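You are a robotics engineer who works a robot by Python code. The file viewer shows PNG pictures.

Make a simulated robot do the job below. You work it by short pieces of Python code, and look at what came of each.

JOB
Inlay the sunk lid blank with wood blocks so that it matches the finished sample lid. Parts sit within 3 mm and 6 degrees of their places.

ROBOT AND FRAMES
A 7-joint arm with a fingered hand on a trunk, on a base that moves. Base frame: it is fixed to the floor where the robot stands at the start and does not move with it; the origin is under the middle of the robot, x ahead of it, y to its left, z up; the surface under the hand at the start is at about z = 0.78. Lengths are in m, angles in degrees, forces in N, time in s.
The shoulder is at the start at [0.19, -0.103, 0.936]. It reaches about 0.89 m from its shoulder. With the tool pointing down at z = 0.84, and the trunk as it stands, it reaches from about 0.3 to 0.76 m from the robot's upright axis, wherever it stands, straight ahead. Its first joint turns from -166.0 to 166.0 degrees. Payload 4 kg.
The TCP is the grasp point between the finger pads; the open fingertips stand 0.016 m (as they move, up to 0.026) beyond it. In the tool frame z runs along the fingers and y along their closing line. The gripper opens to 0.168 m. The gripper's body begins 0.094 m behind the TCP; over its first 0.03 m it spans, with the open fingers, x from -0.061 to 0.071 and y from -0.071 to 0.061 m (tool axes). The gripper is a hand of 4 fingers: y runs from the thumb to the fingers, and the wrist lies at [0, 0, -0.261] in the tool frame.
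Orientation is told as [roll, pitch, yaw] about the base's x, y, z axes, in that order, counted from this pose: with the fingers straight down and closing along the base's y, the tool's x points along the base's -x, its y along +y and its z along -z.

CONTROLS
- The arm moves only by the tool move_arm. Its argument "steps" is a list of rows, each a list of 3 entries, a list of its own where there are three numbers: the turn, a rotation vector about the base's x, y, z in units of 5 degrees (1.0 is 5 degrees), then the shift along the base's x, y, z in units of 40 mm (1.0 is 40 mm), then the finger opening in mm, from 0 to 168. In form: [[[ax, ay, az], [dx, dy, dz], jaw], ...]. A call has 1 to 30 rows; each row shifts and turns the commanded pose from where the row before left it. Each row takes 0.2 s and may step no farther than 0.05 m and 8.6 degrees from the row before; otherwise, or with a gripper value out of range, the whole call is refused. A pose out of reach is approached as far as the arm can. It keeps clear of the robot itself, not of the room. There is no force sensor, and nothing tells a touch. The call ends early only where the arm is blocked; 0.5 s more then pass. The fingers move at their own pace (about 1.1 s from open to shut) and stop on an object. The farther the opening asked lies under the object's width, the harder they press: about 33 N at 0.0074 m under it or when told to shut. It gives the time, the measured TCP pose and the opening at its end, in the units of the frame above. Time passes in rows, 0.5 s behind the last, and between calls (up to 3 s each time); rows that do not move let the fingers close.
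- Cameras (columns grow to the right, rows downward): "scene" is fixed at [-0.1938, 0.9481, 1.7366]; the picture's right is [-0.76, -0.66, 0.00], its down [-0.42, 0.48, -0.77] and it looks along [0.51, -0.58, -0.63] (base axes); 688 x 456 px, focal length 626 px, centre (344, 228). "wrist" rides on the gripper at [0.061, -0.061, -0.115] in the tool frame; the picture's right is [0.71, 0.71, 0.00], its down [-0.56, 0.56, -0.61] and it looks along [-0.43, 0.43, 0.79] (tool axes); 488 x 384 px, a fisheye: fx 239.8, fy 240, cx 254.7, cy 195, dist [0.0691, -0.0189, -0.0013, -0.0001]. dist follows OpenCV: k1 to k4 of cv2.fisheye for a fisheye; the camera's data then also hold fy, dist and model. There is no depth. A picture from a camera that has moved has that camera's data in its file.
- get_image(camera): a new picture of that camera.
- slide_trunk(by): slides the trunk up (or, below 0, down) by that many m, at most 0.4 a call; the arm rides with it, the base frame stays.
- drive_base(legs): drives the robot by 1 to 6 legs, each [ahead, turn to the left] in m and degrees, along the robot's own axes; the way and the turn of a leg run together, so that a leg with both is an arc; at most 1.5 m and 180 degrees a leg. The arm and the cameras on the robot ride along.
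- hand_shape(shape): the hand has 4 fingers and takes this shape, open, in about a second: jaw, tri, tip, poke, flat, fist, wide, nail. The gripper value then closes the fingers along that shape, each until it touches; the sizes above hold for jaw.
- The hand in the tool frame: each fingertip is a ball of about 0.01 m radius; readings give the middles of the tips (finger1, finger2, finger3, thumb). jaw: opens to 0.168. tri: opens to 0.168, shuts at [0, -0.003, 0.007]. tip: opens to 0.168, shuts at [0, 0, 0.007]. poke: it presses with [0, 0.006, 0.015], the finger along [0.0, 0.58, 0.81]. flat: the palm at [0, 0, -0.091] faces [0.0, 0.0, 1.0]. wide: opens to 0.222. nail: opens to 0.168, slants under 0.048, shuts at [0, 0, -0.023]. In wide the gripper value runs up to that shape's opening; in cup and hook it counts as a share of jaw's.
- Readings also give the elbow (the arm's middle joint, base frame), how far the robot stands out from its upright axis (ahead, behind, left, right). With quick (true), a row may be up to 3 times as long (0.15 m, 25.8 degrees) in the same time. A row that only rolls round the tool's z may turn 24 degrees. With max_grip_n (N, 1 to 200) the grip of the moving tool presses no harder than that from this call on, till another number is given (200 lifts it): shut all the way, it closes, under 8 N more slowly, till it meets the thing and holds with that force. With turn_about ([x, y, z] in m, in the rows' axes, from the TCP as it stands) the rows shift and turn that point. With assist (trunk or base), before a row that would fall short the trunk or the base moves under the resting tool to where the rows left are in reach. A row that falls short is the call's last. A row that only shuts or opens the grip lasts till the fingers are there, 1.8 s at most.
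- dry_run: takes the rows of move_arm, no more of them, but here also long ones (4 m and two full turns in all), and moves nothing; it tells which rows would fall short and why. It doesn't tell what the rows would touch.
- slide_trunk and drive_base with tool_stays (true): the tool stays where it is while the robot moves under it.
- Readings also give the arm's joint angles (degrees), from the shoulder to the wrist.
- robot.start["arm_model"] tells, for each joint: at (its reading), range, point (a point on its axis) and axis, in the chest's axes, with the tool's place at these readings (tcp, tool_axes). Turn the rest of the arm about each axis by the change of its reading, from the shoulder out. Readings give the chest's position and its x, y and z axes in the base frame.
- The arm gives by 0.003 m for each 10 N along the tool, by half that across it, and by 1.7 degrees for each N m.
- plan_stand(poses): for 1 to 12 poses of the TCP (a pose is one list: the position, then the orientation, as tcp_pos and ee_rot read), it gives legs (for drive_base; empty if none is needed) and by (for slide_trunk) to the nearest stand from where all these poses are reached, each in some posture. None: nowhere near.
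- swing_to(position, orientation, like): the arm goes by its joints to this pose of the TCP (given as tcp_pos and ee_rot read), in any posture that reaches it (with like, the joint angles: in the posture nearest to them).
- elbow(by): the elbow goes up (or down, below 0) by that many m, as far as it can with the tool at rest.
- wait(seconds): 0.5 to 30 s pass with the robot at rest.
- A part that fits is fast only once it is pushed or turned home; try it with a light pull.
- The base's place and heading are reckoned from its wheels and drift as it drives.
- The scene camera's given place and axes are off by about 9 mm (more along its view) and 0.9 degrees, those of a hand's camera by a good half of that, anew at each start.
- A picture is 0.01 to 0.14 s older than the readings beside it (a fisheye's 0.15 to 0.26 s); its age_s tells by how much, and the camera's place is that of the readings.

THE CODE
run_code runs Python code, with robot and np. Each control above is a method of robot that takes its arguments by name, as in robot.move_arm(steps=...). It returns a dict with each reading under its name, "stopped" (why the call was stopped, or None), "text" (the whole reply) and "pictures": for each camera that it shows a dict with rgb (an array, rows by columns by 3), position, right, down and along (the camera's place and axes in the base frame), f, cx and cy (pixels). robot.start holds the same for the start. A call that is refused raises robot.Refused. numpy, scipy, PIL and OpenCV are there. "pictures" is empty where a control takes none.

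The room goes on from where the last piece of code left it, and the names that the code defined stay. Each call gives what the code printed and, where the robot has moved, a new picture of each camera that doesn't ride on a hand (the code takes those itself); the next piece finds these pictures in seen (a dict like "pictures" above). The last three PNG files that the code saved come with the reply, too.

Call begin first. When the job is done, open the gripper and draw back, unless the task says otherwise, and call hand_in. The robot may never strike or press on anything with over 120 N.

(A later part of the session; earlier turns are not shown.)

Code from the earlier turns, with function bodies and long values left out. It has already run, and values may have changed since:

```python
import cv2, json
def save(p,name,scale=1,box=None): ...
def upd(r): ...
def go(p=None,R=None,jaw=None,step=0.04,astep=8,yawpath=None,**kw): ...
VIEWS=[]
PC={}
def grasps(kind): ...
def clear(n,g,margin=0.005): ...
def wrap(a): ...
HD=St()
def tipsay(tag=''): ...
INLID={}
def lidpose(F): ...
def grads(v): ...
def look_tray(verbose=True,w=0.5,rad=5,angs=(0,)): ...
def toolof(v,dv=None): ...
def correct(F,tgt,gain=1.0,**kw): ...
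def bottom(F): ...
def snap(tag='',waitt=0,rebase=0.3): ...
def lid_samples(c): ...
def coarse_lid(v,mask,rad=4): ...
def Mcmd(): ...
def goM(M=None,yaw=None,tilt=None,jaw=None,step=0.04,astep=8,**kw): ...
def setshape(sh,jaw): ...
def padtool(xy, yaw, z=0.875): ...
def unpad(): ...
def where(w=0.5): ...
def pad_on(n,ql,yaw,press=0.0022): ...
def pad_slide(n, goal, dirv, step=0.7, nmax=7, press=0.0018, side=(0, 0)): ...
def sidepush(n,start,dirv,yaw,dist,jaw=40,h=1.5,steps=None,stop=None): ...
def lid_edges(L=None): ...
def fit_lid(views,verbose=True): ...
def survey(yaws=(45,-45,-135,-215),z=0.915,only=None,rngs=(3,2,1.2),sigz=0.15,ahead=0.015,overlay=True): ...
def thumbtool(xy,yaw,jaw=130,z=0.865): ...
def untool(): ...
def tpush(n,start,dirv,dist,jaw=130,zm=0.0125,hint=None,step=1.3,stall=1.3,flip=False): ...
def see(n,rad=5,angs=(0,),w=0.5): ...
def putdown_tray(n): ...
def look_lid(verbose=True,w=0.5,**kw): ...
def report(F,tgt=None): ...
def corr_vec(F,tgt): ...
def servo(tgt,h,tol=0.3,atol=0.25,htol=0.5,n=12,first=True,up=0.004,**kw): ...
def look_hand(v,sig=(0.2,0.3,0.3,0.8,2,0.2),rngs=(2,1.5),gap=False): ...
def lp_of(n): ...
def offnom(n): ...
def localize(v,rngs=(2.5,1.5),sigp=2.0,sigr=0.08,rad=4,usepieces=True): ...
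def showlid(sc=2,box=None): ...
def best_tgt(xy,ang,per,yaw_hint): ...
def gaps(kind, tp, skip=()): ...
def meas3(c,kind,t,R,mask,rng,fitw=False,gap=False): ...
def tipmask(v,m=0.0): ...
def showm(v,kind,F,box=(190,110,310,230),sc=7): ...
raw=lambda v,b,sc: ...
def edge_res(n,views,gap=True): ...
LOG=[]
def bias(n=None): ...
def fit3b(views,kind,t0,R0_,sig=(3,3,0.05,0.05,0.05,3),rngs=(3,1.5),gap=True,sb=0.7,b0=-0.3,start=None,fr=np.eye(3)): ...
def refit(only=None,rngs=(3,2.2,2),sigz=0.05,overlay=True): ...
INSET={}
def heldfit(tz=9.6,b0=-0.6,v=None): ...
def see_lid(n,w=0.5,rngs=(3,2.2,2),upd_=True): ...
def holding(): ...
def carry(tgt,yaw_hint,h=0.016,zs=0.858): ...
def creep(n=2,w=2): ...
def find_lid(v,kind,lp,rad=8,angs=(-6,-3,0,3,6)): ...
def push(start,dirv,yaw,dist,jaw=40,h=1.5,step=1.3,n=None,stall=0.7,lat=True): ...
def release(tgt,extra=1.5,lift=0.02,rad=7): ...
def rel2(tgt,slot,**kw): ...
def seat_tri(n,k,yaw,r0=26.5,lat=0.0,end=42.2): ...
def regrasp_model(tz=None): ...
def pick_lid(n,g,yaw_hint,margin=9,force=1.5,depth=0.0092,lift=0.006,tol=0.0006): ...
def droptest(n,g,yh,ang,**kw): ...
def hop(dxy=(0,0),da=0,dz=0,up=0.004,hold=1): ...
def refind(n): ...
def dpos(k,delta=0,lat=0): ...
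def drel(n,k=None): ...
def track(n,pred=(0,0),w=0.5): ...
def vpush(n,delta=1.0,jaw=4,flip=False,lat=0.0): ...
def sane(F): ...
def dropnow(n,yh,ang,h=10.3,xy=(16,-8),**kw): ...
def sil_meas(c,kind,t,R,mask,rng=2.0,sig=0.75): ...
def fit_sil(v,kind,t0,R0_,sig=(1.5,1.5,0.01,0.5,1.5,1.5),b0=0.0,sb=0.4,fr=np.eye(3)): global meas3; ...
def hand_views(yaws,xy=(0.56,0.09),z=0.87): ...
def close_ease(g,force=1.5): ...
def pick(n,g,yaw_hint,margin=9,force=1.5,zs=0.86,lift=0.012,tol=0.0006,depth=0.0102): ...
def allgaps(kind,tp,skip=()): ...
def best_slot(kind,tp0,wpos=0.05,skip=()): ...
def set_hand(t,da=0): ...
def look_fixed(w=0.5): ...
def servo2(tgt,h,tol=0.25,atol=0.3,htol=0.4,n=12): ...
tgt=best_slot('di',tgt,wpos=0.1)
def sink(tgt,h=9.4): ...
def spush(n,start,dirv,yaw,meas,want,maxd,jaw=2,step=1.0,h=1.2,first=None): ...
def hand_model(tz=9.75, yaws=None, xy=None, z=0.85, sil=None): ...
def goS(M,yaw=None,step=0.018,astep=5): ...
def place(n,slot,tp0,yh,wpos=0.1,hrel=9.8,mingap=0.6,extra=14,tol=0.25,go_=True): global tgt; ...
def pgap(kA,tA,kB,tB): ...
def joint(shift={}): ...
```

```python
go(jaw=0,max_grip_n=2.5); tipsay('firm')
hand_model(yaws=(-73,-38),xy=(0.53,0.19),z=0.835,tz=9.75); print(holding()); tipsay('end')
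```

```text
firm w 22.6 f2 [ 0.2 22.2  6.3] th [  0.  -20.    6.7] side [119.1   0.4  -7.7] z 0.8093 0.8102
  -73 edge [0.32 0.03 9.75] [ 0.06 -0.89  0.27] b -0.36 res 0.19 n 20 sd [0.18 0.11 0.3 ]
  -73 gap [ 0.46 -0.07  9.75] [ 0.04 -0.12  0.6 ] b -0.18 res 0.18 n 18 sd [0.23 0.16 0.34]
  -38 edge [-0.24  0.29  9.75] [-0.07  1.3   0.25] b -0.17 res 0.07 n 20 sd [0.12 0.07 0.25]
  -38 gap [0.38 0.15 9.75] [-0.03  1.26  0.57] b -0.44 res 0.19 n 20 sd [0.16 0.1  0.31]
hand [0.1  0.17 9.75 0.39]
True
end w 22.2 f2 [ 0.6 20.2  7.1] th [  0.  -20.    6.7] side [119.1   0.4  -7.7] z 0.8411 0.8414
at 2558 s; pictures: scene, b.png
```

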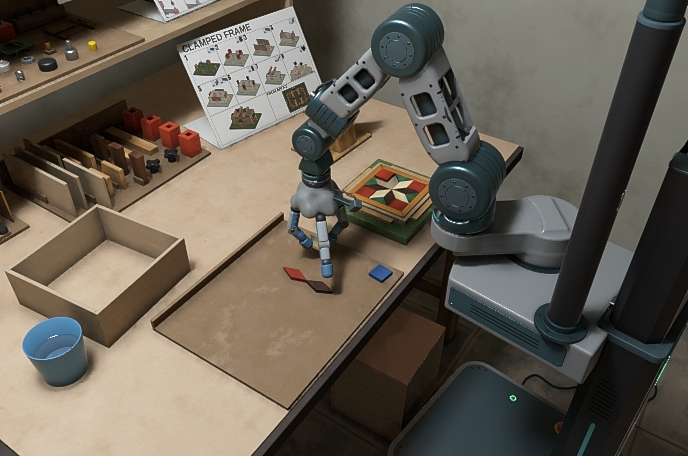

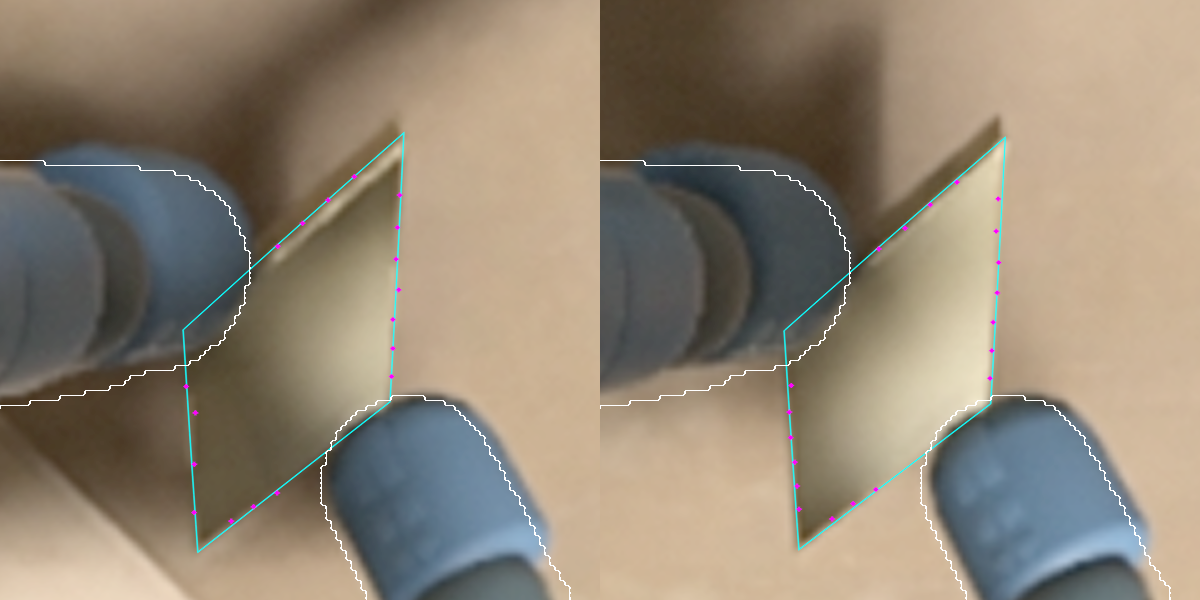

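```python
xy,a=dpos(7)
r=place('c1','D7',np.r_[xy,a],-38.4,hrel=9.8,tol=0.3); print(r)
```

```text
slot [ 32.46 -13.1  157.45] moved [-0.03  0.29 -0.05] {'s2': 1.85, 'tD': 1.99, 'c2': 1.72, 'd4': 3.28, 'c3': 2.57, 'd2': 2.4, 'q2': 1.73, 'd1': 1.68, 'c4': 3.04}
yaw -38.4 [-14.1, 38.4, 23.4, 122.7, 0.2, 34.0, -75.9] 0.0225
  err [ 0.85 -0.54 -0.12] nail 14.0 bot 13.7 tilt [0. 0.] | loc n14 r0.26 [ 0.8 -0.4 -0. ] | fit [ 0.4 -0.1  0.   0.  -0.2 -0.5] n20 r0.08 w 22.8
  err [ 0.37  0.57 -0.14] nail 10.8 bot 10.6 tilt [0.1 0.1] | loc n14 r0.31 [ 1.   0.1 -0. ] | fit [ 0.5 -0.1  0.   0.1 -0.5 -0.6] n20 r0.11 w 22.8
  err [ 0.12 -0.89 -0.13] nail 11.5 bot 11.3 tilt [0. 0.] | loc n14 r0.25 [ 0.9 -0.5  0.6] | fit [ 0.4 -0.1  0.   0.1 -0.6 -0.6] n21 r0.11 w 22.8
  err [-0.42  0.31 -0.13] nail 10.3 bot 10.1 tilt [0.2 0.1] | loc n13 r0.30 [ 0.8 -0.3 -0.3] | fit [ 0.4 -0.1  0.   0.1 -0.8 -0.7] n21 r0.10 w 22.8
  err [-0.04  0.06 -0.1 ] nail 11.6 bot 11.3 tilt [0.2 0.1] | loc n15 r0.30 [ 1.1 -0.2  0.2] | fit [ 0.4 -0.1  0.   0.1 -0.6 -0.7] n21 r0.10 w 22.8
  err [0.02 0.13 0.36] nail 10.4 bot 10.1 tilt [0.  0.1] | loc n15 r0.29 [ 0.8 -0.3 -0.4] | fit [ 0.4 -0.1  0.   0.1 -0.7 -0.7] n21 r0.12 w 22.8
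  err [ 0.36  0.04 -0.12] nail 11.6 bot 11.3 tilt [0. 0.] | loc n15 r0.27 [ 1.2 -0.4  0.3] | fit [ 0.4 -0.1  0.   0.1 -0.6 -0.6] n21 r0.10 w 22.8
  err [-0.54 -0.21 -0.1 ] nail 10.7 bot 10.5 tilt [0.2 0. ] | loc n13 r0.29 [ 0.7 -0.6  0.1] | fit [ 0.4 -0.1  0.   0.1 -0.7 -0.6] n21 r0.12 w 22.8
  err [ 0.25  0.37 -0.12] nail 10.9 bot 10.6 tilt [0.2 0.1] | loc n14 r0.31 [ 1.2 -0.2  0.2] | fit [ 0.5 -0.1  0.   0.1 -0.8 -0.7] n21 r0.09 w 22.8
  err [-0.34 -0.37 -0.13] nail 10.5 bot 10.3 tilt [0.1 0.1] | loc n14 r0.29 [ 0.8 -0.6 -0.1] | fit [ 0.4 -0.1  0.   0.1 -0.6 -0.6] n21 r0.10 w 22.8
  err [-0.23 -0.19  0.37] nail 11.4 bot 11.2 tilt [0.1 0.1] | loc n15 r0.31 [ 0.9 -0.7 -0.1] | fit [ 0.4 -0.1  0.   0.1 -0.8 -0.7] n21 r0.12 w 22.8
  err [-0.27 -0.12 -0.1 ] nail 10.5 bot 10.2 tilt [0.1 0. ] | loc n15 r0.29 [ 0.6 -0.7  0.2] | fit [ 0.4 -0.1  0.   0.1 -0.8 -0.7] n21 r0.10 w 22.8
servo not done
False
at 2583 s; pictures: scene, a.png
```

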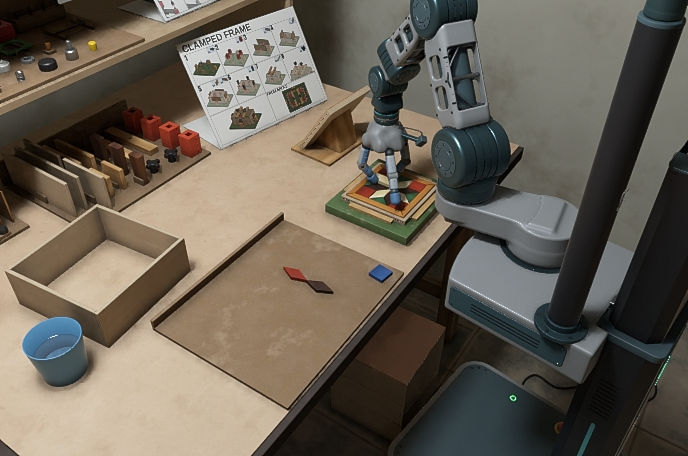

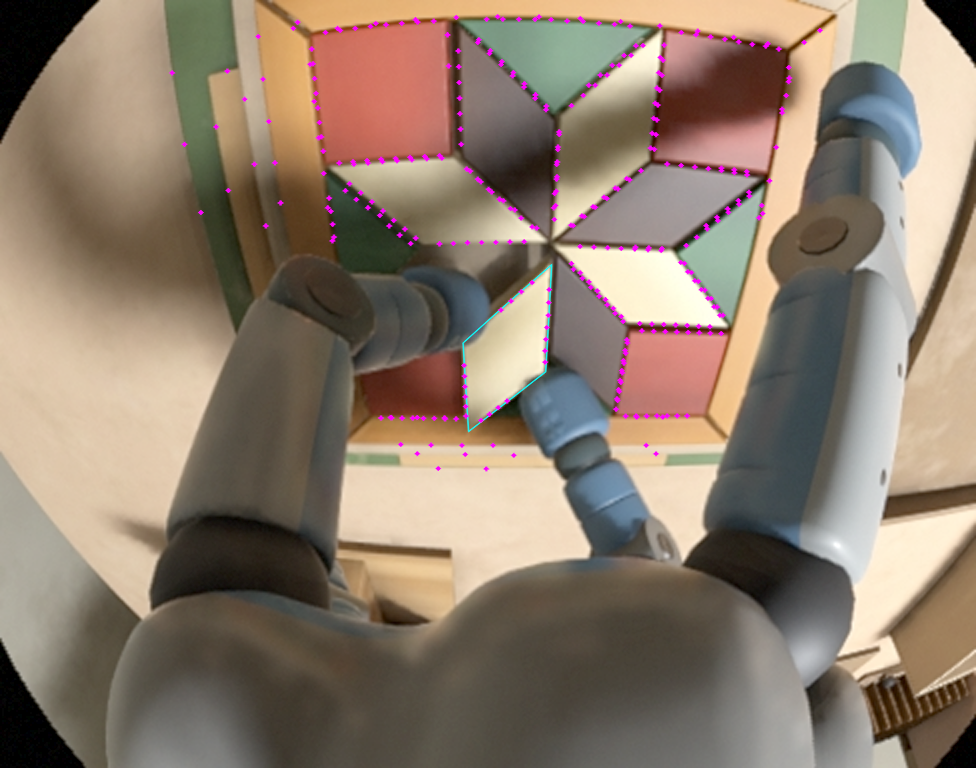

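```python
F=sink(tgt,9.8); g=gaps('di',lidpose(F)); print(g)
if min(g.values())>0.9 and holding():
    rel2(tgt,'D7',extra=14); L=LOG[-1]; print('land-held',L['land']-L['held'])
```

```text
err [-0.26 -0.09 -0.1 ] nail 10.4 bot 10.1 tilt [0. 0.] | loc n15 r0.26 [ 0.6 -0.6  0.7] | fit [ 0.4  0.1  0.  -0.   0.1 -0.6] n21 r0.10 w 23.0
  err [-0.2  -0.06 -0.09] nail 10.3 bot 10.0 tilt [-0. -0.] | loc n14 r0.24 [ 0.6 -0.6  1. ] | fit [ 0.4  0.   0.  -0.  -0.  -0.6] n21 r0.08 w 23.0
  err [-0.21 -0.05 -0.09] nail 10.3 bot 10.0 tilt [-0.  -0.1] | loc n15 r0.25 [ 0.6 -0.6  1.4] | fit [ 0.4  0.   0.  -0.   0.  -0.6] n21 r0.07 w 23.0
{'s2': 2.08, 'tD': 2.16, 'c2': 1.59, 'd4': 3.09, 'c3': 2.44, 'd2': 2.27, 'q2': 1.63, 'd1': 1.68, 'c4': 2.85}
w 23.0 -> 38.800000000000004
dropped [ 32.72 -12.52 157.22] b -0.38 res 0.07 n 28 [ 0.5 -0.8  1.2]
placed [ 32.45 -12.5  157.24] b -0.25 res 0.06 n 28
land-held [ 0.2037  0.6454 -0.1142]
at 2591 s; pictures: scene, a.png
```

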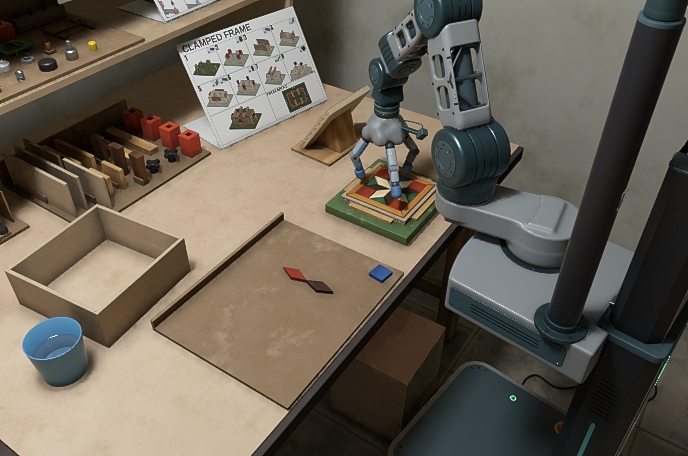

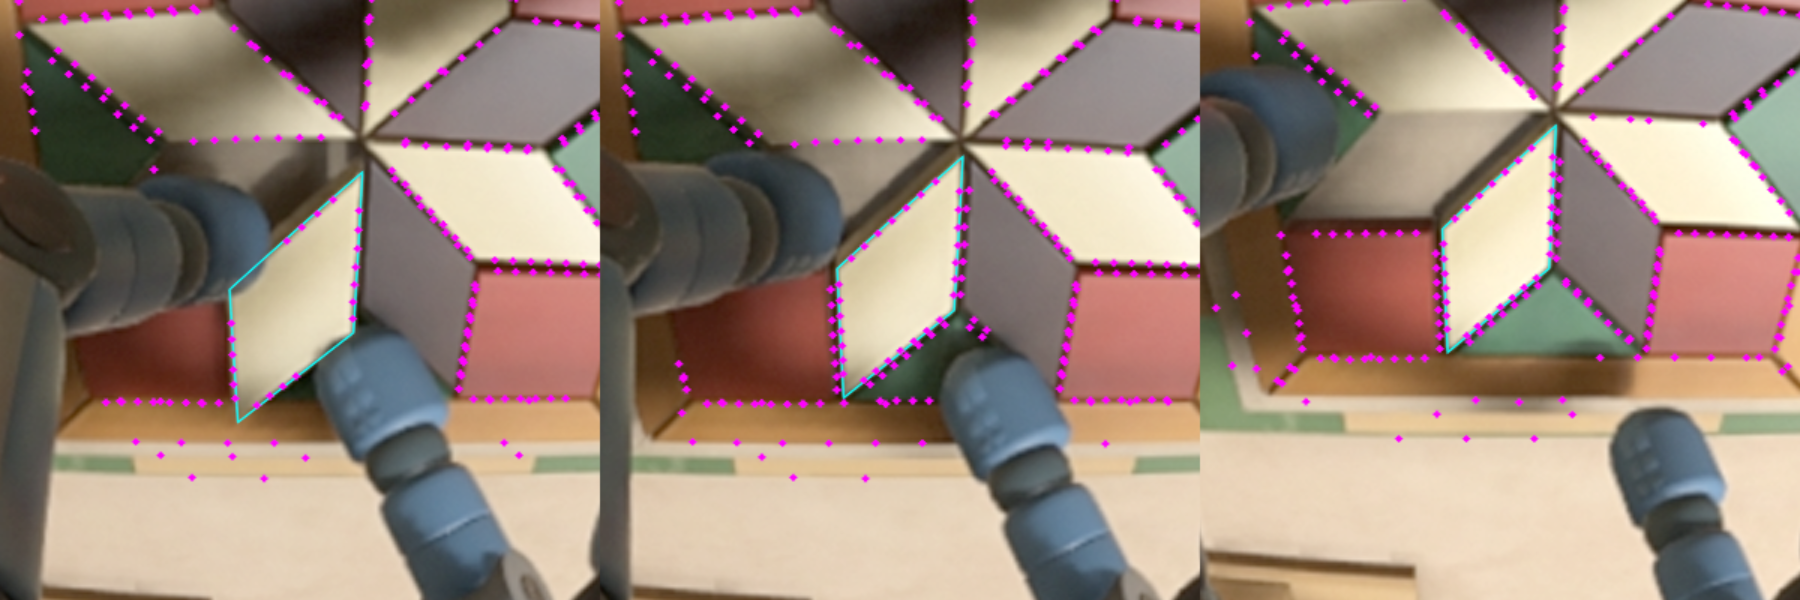

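```python
survey()
xy,a=dpos(6); t6=best_slot('di',np.r_[xy,a],wpos=0.1)
m='c1'; print(m,{k:round(pgap(INLID[m][0],lp_of(m),INLID[k][0],lp_of(k)),2) for k in INLID if k!=m and pgap(INLID[m][0],lp_of(m),INLID[k][0],lp_of(k))<4})
```

```text
lid offset [ 0.48  0.61 -0.01] sd [0.06 0.06 0.04] n 262
s4 [  0.49 -73.05   0.01] b -0.14 sd [0.14 0.04 0.06] n 112 res 0.19 off [ 0.49 -0.18  0.01  0.52]
s1 [  -0.51   73.37 -179.95] b -0.15 sd [0.13 0.04 0.05] n 110 res 0.14 off [-0.51  0.5   0.05  0.72]
s2 [73.29  0.23 90.05] b -0.22 sd [0.04 0.14 0.06] n 112 res 0.16 off [0.42 0.23 0.05 0.48]
s3 [-73.     0.14 -89.96] b -0.23 sd [0.04 0.14 0.05] n 112 res 0.19 off [-0.13  0.14  0.04  0.19]
q1 [46.46 46.72  0.1 ] b -0.72 sd [0.05 0.04 0.19] n 128 res 0.18 off [0.59 0.85 0.1  1.03]
q3 [-46.55  46.74 -89.84] b -0.76 sd [0.04 0.05 0.19] n 128 res 0.15 off [-0.68  0.87  0.16  1.11]
q4 [-46.75 -46.15   0.33] b -0.57 sd [0.05 0.05 0.22] n 128 res 0.25 off [-0.88 -0.28  0.33  0.92]
tD [56.53  1.59 89.96] b -0.51 sd [0.05 0.09 0.23] n 96 res 0.19 off [ 0.61  1.59 -0.04  1.7 ]
tA [-56.33   0.05 -89.93] b -0.72 sd [0.04 0.06 0.21] n 96 res 0.12 off [-0.42  0.05  0.07  0.42]
tB [ -0.46  56.6  179.95] b -0.77 sd [0.06 0.04 0.19] n 96 res 0.08 off [-0.46  0.69 -0.05  0.83]
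c2 [-33.7   14.39 -23.35] b -0.25 sd [0.08 0.04 0.12] n 112 res 0.13 off [-1.26  0.96 -0.85  1.58]
tC [  0.25 -56.32  -0.32] b -0.54 sd [0.08 0.05 0.24] n 96 res 0.15 off [ 0.25 -0.4  -0.32  0.47]
d4 [-14.82  33.23 111.46] b -0.96 sd [0.05 0.08 0.13] n 112 res 0.08 off [-1.38  0.8  -1.04  1.6 ]
c3 [12.1  32.74 66.7 ] b -0.14 sd [0.04 0.07 0.12] n 112 res 0.12 off [-1.34  0.31 -0.8   1.37]
d2 [ -33.11  -12.49 -157.1 ] b -0.97 sd [0.08 0.06 0.16] n 112 res 0.14 off [-0.67  0.95  0.4   1.16]
q2 [ 46.82 -46.41 -89.92] b -0.42 sd [0.05 0.05 0.21] n 128 res 0.22 off [ 0.95 -0.54  0.08  1.09]
d1 [  32.19   14.99 -157.23] b -0.93 sd [0.08 0.06 0.15] n 112 res 0.17 off [-0.25  1.56  0.27  1.58]
c4 [-14.62 -32.07  68.57] b -0.19 sd [0.04 0.07 0.12] n 112 res 0.09 off [-1.18  0.37  1.07  1.24]
c1 [ 32.57 -12.35 157.53] b -0.24 sd [0.08 0.04 0.12] n 112 res 0.12 off [0.13 1.08 0.03 1.09]
slot [ 13.56 -32.09 292.53] moved [0.07 0.3  0.03] {'s4': 1.94, 'c2': 2.77, 'tC': 1.19, 'd4': 2.8, 'c3': 2.64, 'd2': 2.41, 'q2': 1.59, 'd1': 2.27, 'c4': 1.92, 'c1': 1.23}
c1 {'s2': np.float64(1.71), 'tD': np.float64(1.49), 'c2': np.float64(2.27), 'd4': np.float64(3.3), 'c3': np.float64(2.13), 'd2': np.float64(1.93), 'q2': np.float64(2.4), 'd1': np.float64(1.05), 'c4': np.float64(3.13)}
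at 2605 s; pictures: scene, s.png
```

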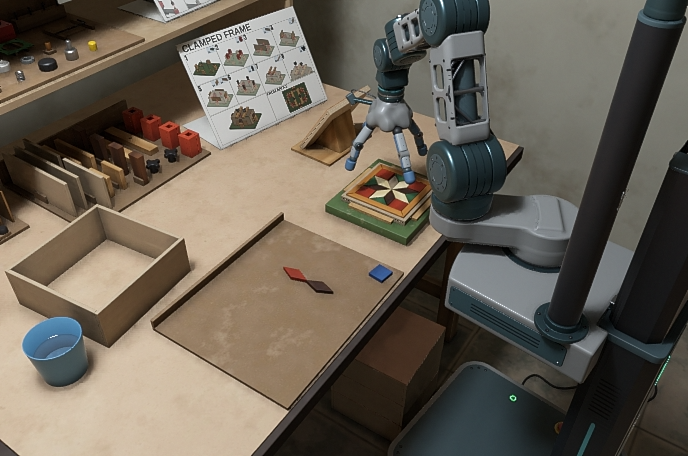

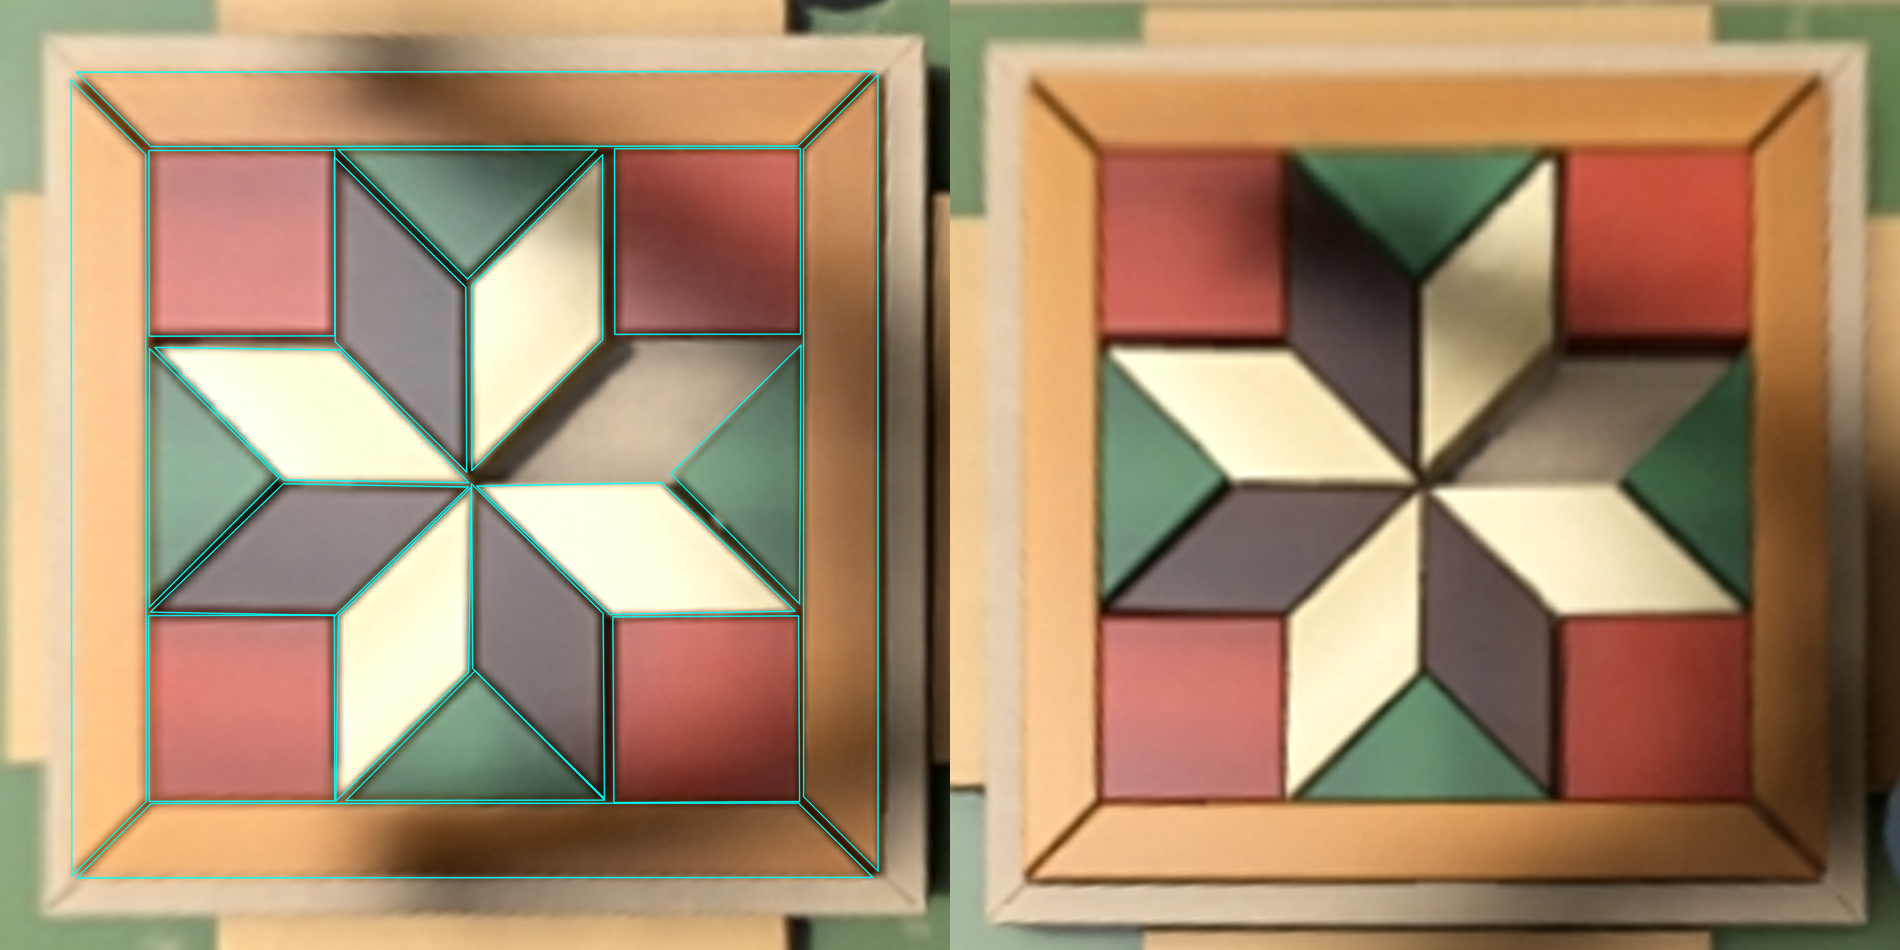

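```python
for g in grasps('di'): print(g[1],wrap(PC['d3'][1][2]+g[1]-90),clear('d3',g))
goM(Mcmd(),jaw=28)
ok=pick('d3',grasps('di')[2],-12,margin=1.5,zs=0.88,depth=0.0111,lift=0.006,tol=0.0006)
```

```text
67.5 168.4122019644716 ([(np.float64(39.7), 'xr'), (np.float64(24.9), 'xr')], [[0.584, 0.238], [0.341, 0.287]])
112.5 -146.58779803552838 ([(np.float64(23.0), 'xr'), (np.float64(40.9), 'xr')], [[0.566, 0.331], [0.359, 0.194]])
247.5 -11.58779803552838 ([(np.float64(24.9), 'xr'), (np.float64(39.7), 'xr')], [[0.341, 0.287], [0.584, 0.238]])
292.5 33.41220196447162 ([(np.float64(40.9), 'xr'), (np.float64(23.0), 'xr')], [[0.359, 0.194], [0.566, 0.331]])
tray dx [-0.19  1.23 -0.7  -0.01  0.   -1.68] sd [0.22 0.13 0.37 0.05 0.05 0.17] n 22 res 0.18 | err [0.6  1.04] -1.27 depth -7.72 cmd -7.01
tray dx [-0.64 -1.09 -0.79 -0.    0.    0.68] sd [0.32 0.19 0.4  0.05 0.05 0.22] n 22 res 0.21 | err [-0.87 -0.66] 0.4 depth 5.58 cmd 6.43
tray dx [ 1.21 -0.21 -0.91 -0.01  0.01  0.02] sd [0.24 0.13 0.34 0.05 0.05 0.17] n 22 res 0.23 | err [1.2  0.38] -0.25 depth 4.66 cmd 5.93
tray dx [ 0.74 -0.16 -0.77 -0.01  0.    0.03] sd [0.23 0.13 0.33 0.05 0.05 0.16] n 22 res 0.25 | err [0.16 0.67] -0.24 depth 4.77 cmd 5.69
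tray dx [ 1.01 -0.04 -1.04 -0.01  0.    0.02] sd [0.23 0.12 0.33 0.05 0.05 0.16] n 22 res 0.18 | err [0.37 0.48] -0.25 depth 4.49 cmd 5.59
w [30.5 30.5 30.3 30.3 30.1 29.6 29.6 28.4 26.4 23.8]
tray dx [ 0.74  0.2  -0.93 -0.    0.01 -0.03] sd [0.23 0.13 0.33 0.05 0.05 0.16] n 20 res 0.20 | err [0.18 0.97] -0.4 depth 7.04 cmd 8.15
closed w 25.4 f2 [ 0.  20.6  6.3] th [  0.  -22.2   5.6] side [118.   -1.   -8.2] z 0.8072 0.8066
in hand [ 0.04  0.99 12.06]
lifted dx [ 0.11  0.06 -0.13 -0.49  0.28  0.07] sd [0.12 0.11 0.23 0.75 0.74 0.16] n 20 res 0.18
lifted w 25.4 f2 [ 0.  20.6  6.3] th [  0.  -22.2   5.6] side [118.   -1.   -8.2] z 0.8119 0.8124
OK
at 2633 s; pictures: scene, a.png
```

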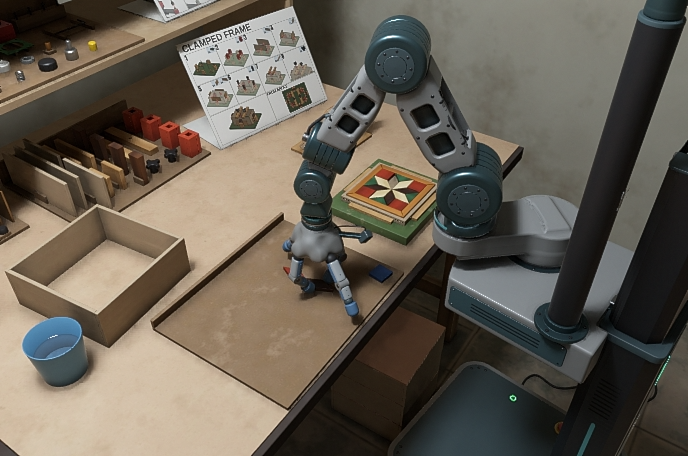

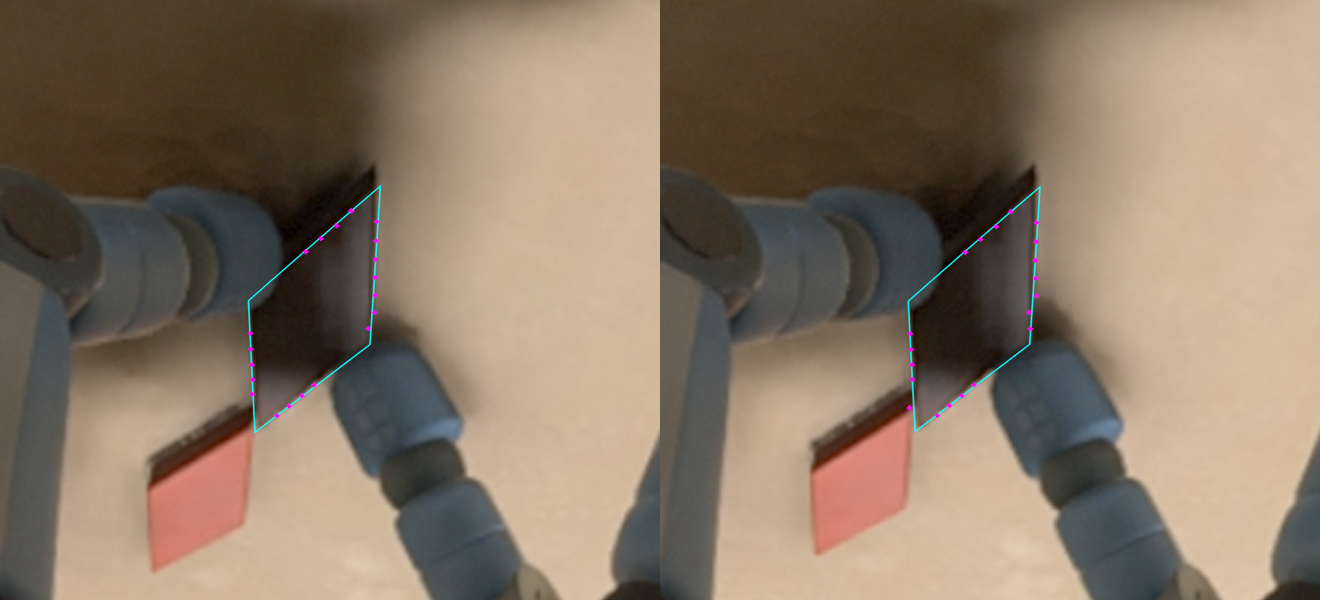

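```python
go(jaw=0,max_grip_n=2.5); tipsay('firm')
hand_model(yaws=(-12,-48,-83),xy=(0.52,0.19),z=0.835,tz=9.75); print(holding()); tipsay('end')
```

```text
firm w 22.9 f2 [-0.2 20.7  5.5] th [  0.2 -21.5   6.4] side [114.9   0.6  -5.2] z 0.8119 0.8124
  -12 edge [ 1.81 -0.52  9.75] [-0.09  0.31  0.63] b -0.40 res 0.19 n 20 sd [0.14 0.09 0.28]
  -12 sil [ 1.99 -0.75  9.75] [0.03 0.09 0.9 ] b -0.40 res 0.13 n 26 sd [0.13 0.09 0.25]
  -48 edge [ 1.81 -0.64  9.76] [-0.09  0.71  0.9 ] b -0.36 res 0.08 n 20 sd [0.12 0.08 0.25]
  -48 sil [ 1.84 -0.71  9.76] [-0.01  0.74  1.08] b -0.40 res 0.07 n 27 sd [0.13 0.08 0.23]
  -83 edge [ 1.72 -0.65  9.75] [-0.04  0.39  1.13] b -0.42 res 0.09 n 20 sd [0.13 0.09 0.25]
  -83 sil [ 1.76 -0.67  9.75] [0.01 0.38 1.2 ] b -0.48 res 0.05 n 20 sd [0.18 0.12 0.26]
hand [ 1.83 -0.66  9.76  0.99]
True
end w 22.5 f2 [ 0.1 19.6  7.1] th [  0.  -21.1   6.9] side [112.5   0.5  -4.8] z 0.8421 0.8417
at 2644 s; pictures: scene, b.png
```

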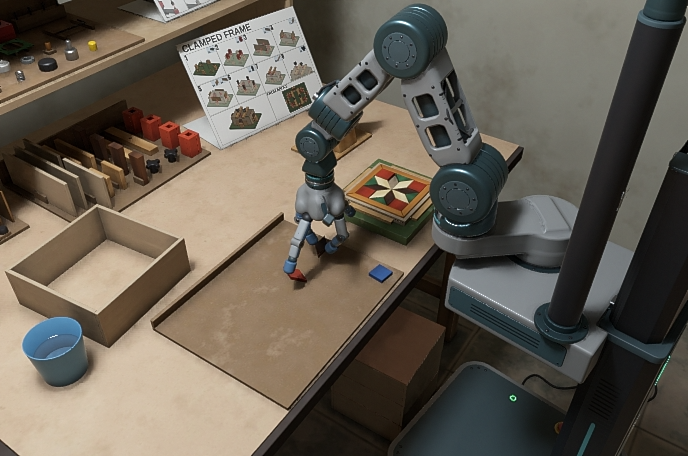

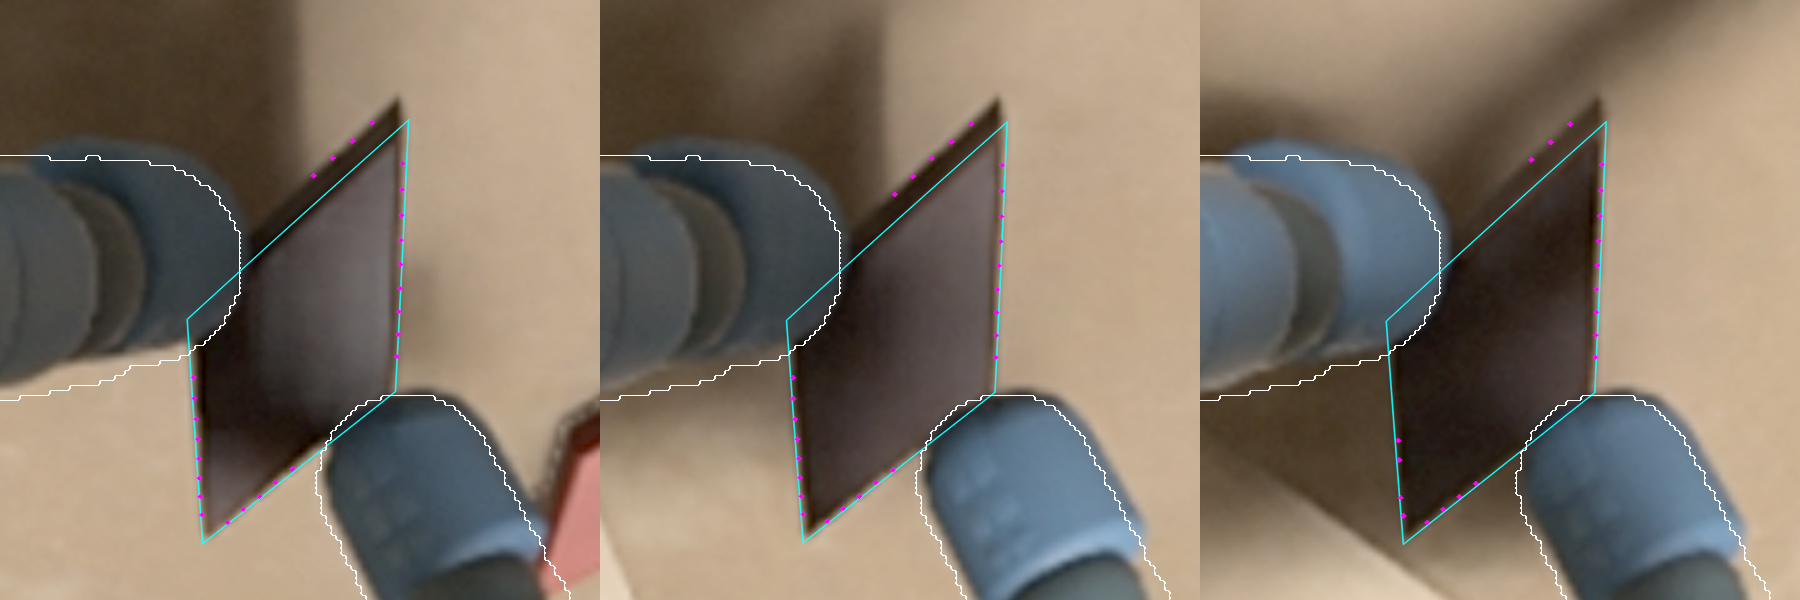

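```python
xy,a=dpos(6)
tgt=best_tgt(xy,a,180,-83.4); tgt=best_slot('di',tgt,wpos=0.02); tgt=tgt+[0,-0.25,0]; print(tgt,gaps('di',tgt))
if carry(tgt,-83.4,zs=0.848,h=0.014):
    go(jaw=0,max_grip_n=1.5); upd(robot.wait(seconds=0.5))
    print(servo2(tgt,11.0,tol=0.3,htol=0.6))
    save(np.hstack([showlid()[:,100:868],cv2.resize(showm(HD.v,HD.kind,HD.F,(195,105,315,225),7),(768,768))]),'a.png')
```

```text
slot [ 13.47 -31.97 112.53] moved [-0.02  0.41  0.03] {'s4': 2.05, 'c2': 2.68, 'tC': 1.21, 'd4': 2.71, 'c3': 2.5, 'd2': 2.27, 'q2': 1.68, 'd1': 2.16, 'c4': 1.83, 'c1': 1.22}
[ 13.4655 -32.2233 112.5294] {'s4': 1.8, 'c2': 2.68, 'tC': 1.03, 'd4': 2.72, 'c3': 2.68, 'd2': 2.45, 'q2': 1.68, 'd1': 2.41, 'c4': 1.82, 'c1': 1.4}
yaw -83.9 [-14.8, 44.3, 22.9, 123.6, 0.1, 33.6, -35.5] 0.0225
  err [ 0.41  0.42 -0.17] nail 14.0 bot 13.8 tilt [0. 0.] | loc n23 r0.22 [ 0.1  0.4 -0.3] | fit [-0.2 -0.2  0.   0.  -0.2  0.2] n16 r0.16 w 22.1
  err [-0.43 -0.13 -0.19] nail 10.9 bot 10.7 tilt [0. 0.] | loc n21 r0.26 [ 0.5 -0.1  0.2] | fit [-0.1 -0.2  0.   0.  -0.   0.5] n17 r0.34 w 22.1
  err [ 0.26 -0.76 -0.17] nail 10.8 bot 10.5 tilt [0. 0.] | loc n22 r0.24 [ 0.3 -0.3 -0.2] | fit [ 0.1 -0.2  0.   0.  -0.6  0. ] n17 r0.20 w 22.1
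  err [-0.25  0.24 -0.17] nail 11.7 bot 11.4 tilt [0. 0.] | loc n22 r0.24 [0.3 0.3 0.5] | fit [-0.1 -0.3  0.   0.  -0.6 -0. ] n16 r0.22 w 22.1
  err [0.59 0.95 0.35] nail 10.8 bot 10.6 tilt [0.1 0. ] | loc n24 r0.24 [0.8 0.5 0.4] | fit [ 0.4 -0.1  0.   0.   0.2  0.1] n19 r0.14 w 22.1
  err [ 0.18 -0.55 -0.14] nail 10.7 bot 10.5 tilt [0. 0.] | loc n21 r0.24 [1.  0.4 0.1] | fit [ 0.2 -0.2  0.   0.  -0.1  0.2] n17 r0.31 w 22.1
  err [ 0.28 -0.38 -0.13] nail 10.7 bot 10.5 tilt [0. 0.] | loc n22 r0.24 [ 1.1  0.4 -0. ] | fit [ 0.1 -0.2  0.   0.  -0.1  0.4] n17 r0.25 w 22.0
  err [-0.67 -0.67  0.42] nail 10.9 bot 10.7 tilt [-0. -0.] | loc n21 r0.25 [ 0.4  0.  -0.1] | fit [-0.3 -0.   0.   0.   0.3 -0. ] n17 r0.25 w 22.0
  err [-0.39  0.69 -0.15] nail 10.8 bot 10.6 tilt [0.1 0. ] | loc n21 r0.21 [-0.1  0.6 -0. ] | fit [-0.4 -0.4  0.   0.  -0.3  0.3] n19 r0.27 w 22.0
  err [ 0.23  0.02 -0.12] nail 11.1 bot 10.8 tilt [0.1 0.1] | loc n22 r0.22 [0.8 0.5 0. ] | fit [-0.3 -0.3  0.   0.  -0.2  0.3] n16 r0.17 w 22.0
True
at 2666 s; pictures: scene, a.png
```

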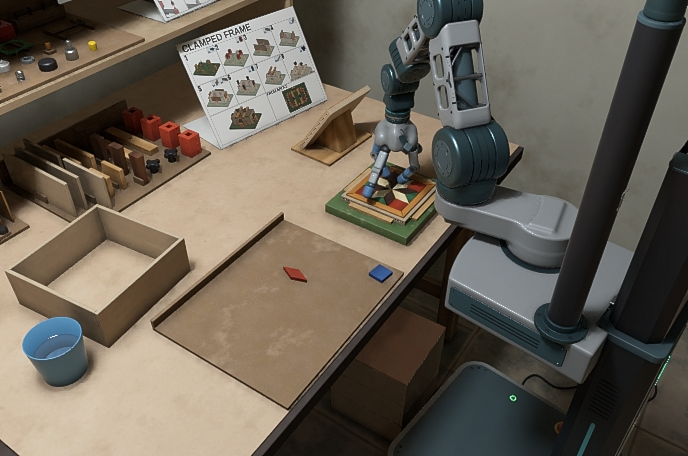

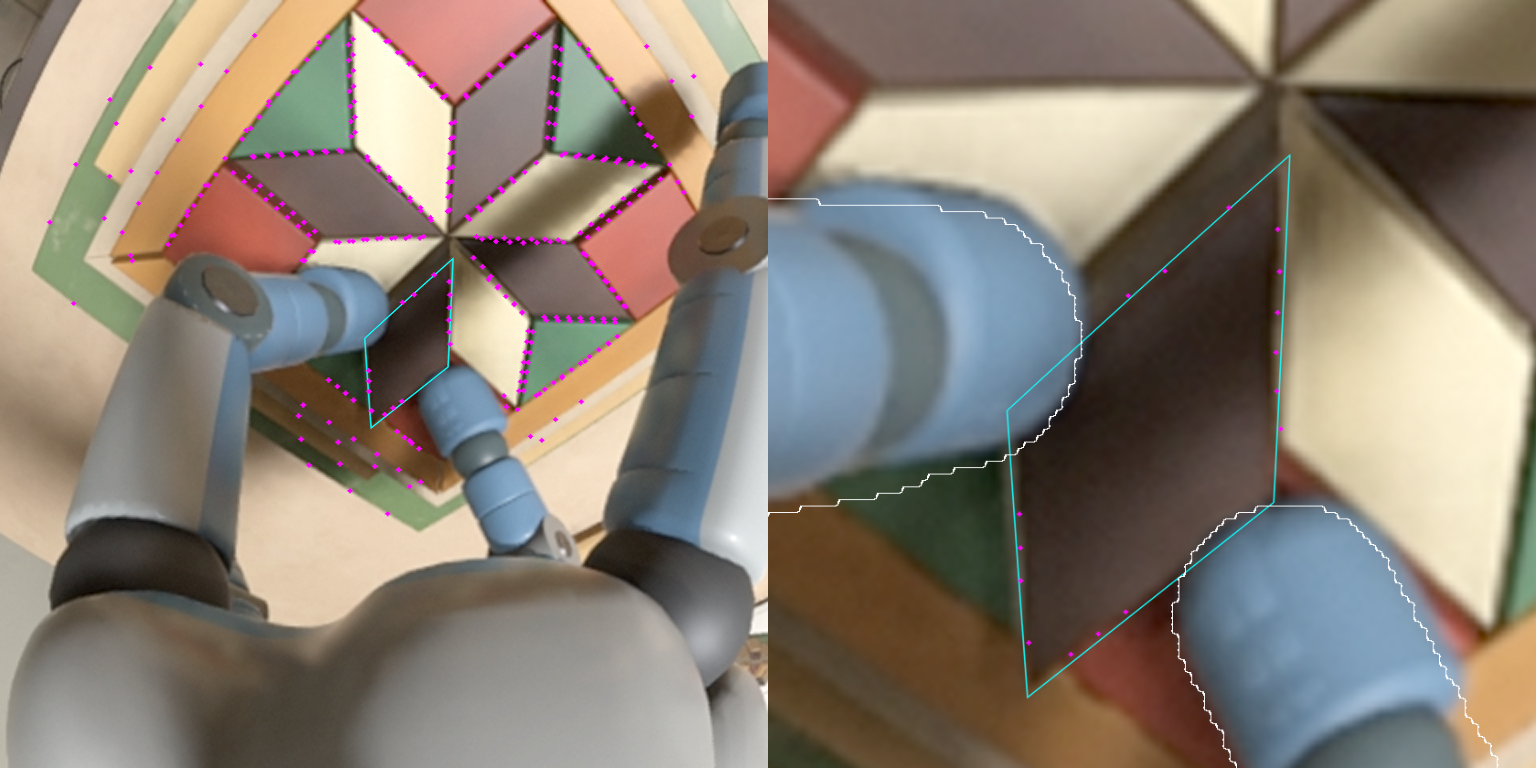

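```python
F=sink(tgt,9.8); g=gaps('di',lidpose(F)); print(g)
if min(g.values())>0.8 and holding() and np.hypot(*F['x'][:2])<0.8:
    rel2(tgt,'D6',extra=14); L=LOG[-1]; print('land-held',L['land']-L['held'])
```

```text
err [ 0.28  0.01 -0.13] nail 10.6 bot 10.3 tilt [0.1 0. ] | loc n21 r0.22 [0.8 0.4 0.6] | fit [-0.2 -0.2  0.   0.   0.1  0.2] n16 r0.15 w 22.3
  err [ 0.28  0.01 -0.14] nail 10.5 bot 10.3 tilt [0. 0.] | loc n21 r0.23 [1.  0.5 1. ] | fit [-0.2 -0.2  0.   0.   0.1  0.3] n17 r0.13 w 22.4
  err [ 0.28  0.01 -0.14] nail 10.5 bot 10.3 tilt [0. 0.] | loc n21 r0.23 [1.  0.5 1.6] | fit [-0.3 -0.2  0.   0.   0.   0.4] n18 r0.22 w 22.4
{'s4': 1.78, 'c2': 3.05, 'tC': 1.25, 'd4': 3.08, 'c3': 2.9, 'd2': 2.67, 'q2': 1.39, 'd1': 2.37, 'c4': 2.1, 'c1': 1.11}
w 22.4 -> 37.1
dropped [ 12.38 -30.74 114.63] b 0.32 res 0.29 n 25 [1.1 0.5 1.3]
placed [ 12.48 -30.62 114.52] b 0.24 res 0.20 n 26
land-held [-1.2685  1.5882  2.1282]
at 2675 s; pictures: scene, a.png
```

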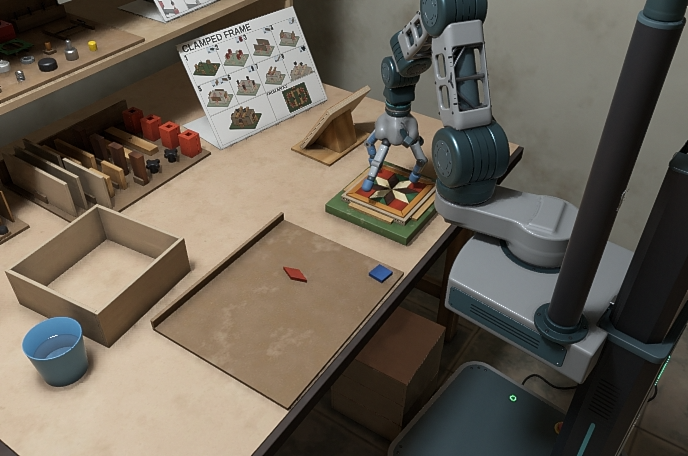

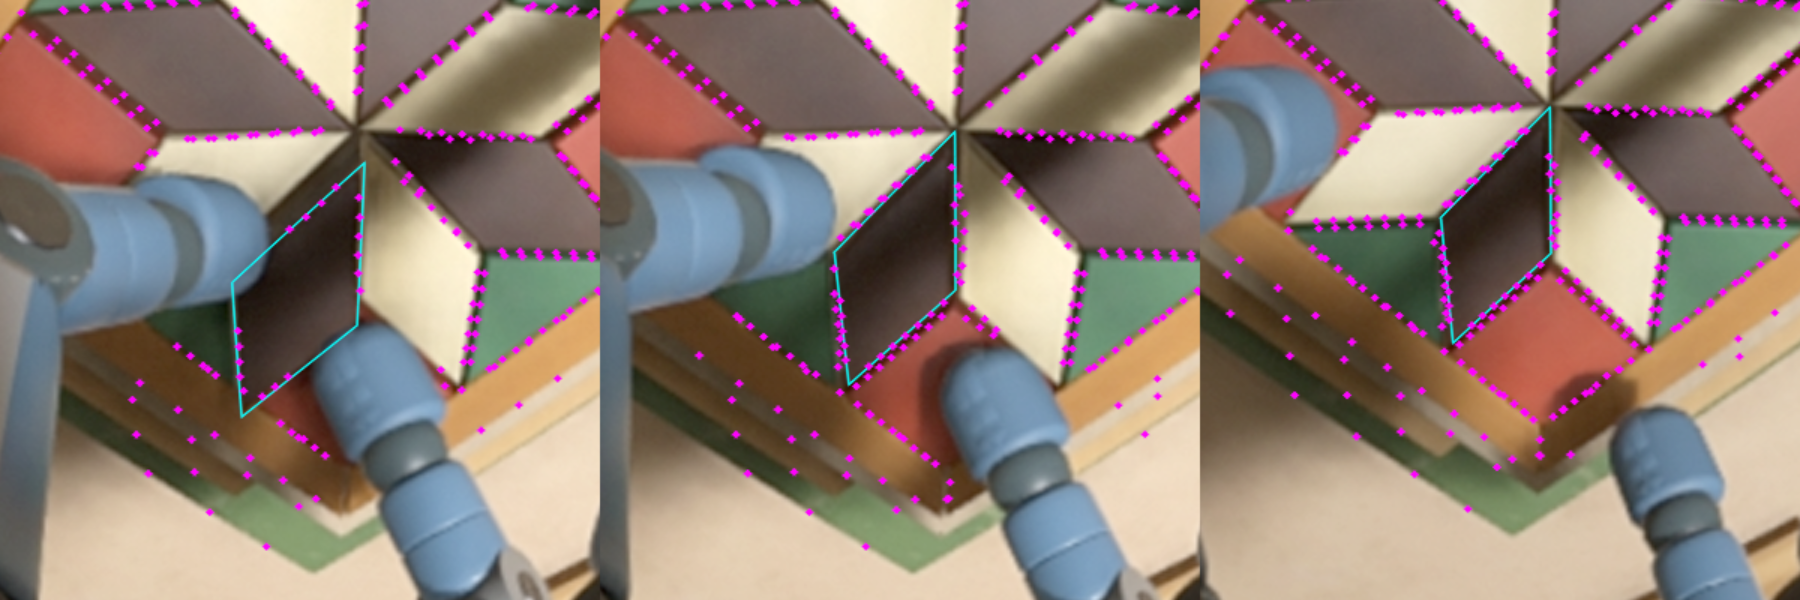

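```python
INSET['d3']=-0.95
survey()
```

```text
lid offset [ 0.57  0.59 -0.02] sd [0.07 0.07 0.04] n 240
s4 [  0.41 -73.09   0.01] b -0.11 sd [0.15 0.04 0.06] n 112 res 0.19 off [ 0.41 -0.22  0.01  0.46]
s1 [  -0.57   73.39 -179.98] b -0.16 sd [0.13 0.04 0.05] n 110 res 0.12 off [-0.57  0.52  0.02  0.77]
s2 [73.24  0.25 90.02] b -0.25 sd [0.04 0.13 0.06] n 112 res 0.13 off [0.37 0.25 0.02 0.45]
s3 [-73.     0.07 -89.98] b -0.26 sd [0.04 0.14 0.05] n 112 res 0.18 off [-0.13  0.07  0.02  0.15]
q1 [46.4  46.79  0.04] b -0.68 sd [0.05 0.04 0.18] n 128 res 0.15 off [0.53 0.92 0.04 1.06]
q3 [-46.57  46.81 -89.97] b -0.73 sd [0.04 0.05 0.19] n 128 res 0.14 off [-0.7   0.94  0.03  1.17]
q4 [-46.77 -46.19   0.37] b -0.55 sd [0.05 0.05 0.22] n 128 res 0.24 off [-0.9  -0.32  0.37  0.95]
tD [56.45  1.63 90.04] b -0.53 sd [0.05 0.09 0.23] n 96 res 0.23 off [0.54 1.63 0.04 1.72]
tA [-56.35   0.08 -89.85] b -0.73 sd [0.04 0.06 0.21] n 96 res 0.13 off [-0.44  0.08  0.15  0.45]
tB [ -0.47  56.64 179.86] b -0.72 sd [0.06 0.04 0.19] n 96 res 0.09 off [-0.47  0.72 -0.14  0.86]
c2 [-33.81  14.44 -23.42] b -0.25 sd [0.07 0.04 0.12] n 112 res 0.09 off [-1.38  1.01 -0.92  1.71]
tC [  0.22 -56.3   -0.16] b -0.53 sd [0.08 0.05 0.23] n 96 res 0.11 off [ 0.22 -0.39 -0.16  0.45]
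d4 [-14.89  33.23 111.35] b -0.97 sd [0.05 0.08 0.13] n 112 res 0.09 off [-1.46  0.8  -1.15  1.66]
c3 [12.05 32.69 66.55] b -0.17 sd [0.04 0.07 0.12] n 112 res 0.10 off [-1.39  0.25 -0.95  1.41]
d2 [ -33.08  -12.45 -156.98] b -0.93 sd [0.09 0.07 0.16] n 112 res 0.18 off [-0.64  0.98  0.52  1.17]
q2 [ 46.81 -46.42 -89.97] b -0.41 sd [0.05 0.05 0.21] n 128 res 0.20 off [ 0.94 -0.55  0.03  1.09]
d1 [  32.16   15.   -157.18] b -0.92 sd [0.08 0.07 0.16] n 112 res 0.19 off [-0.28  1.57  0.32  1.59]
c4 [-14.7  -32.13  68.5 ] b -0.21 sd [0.04 0.08 0.12] n 112 res 0.07 off [-1.26  0.31  1.    1.3 ]
c1 [ 32.57 -12.36 157.53] b -0.25 sd [0.08 0.04 0.12] n 112 res 0.09 off [0.14 1.08 0.03 1.09]
d3 [ 13.48 -32.91 113.52] b -0.72 sd [0.07 0.08 0.15] n 109 res 0.17 off [ 0.04 -0.47  1.02  0.47]
at 2690 s; pictures: scene, s.png
```

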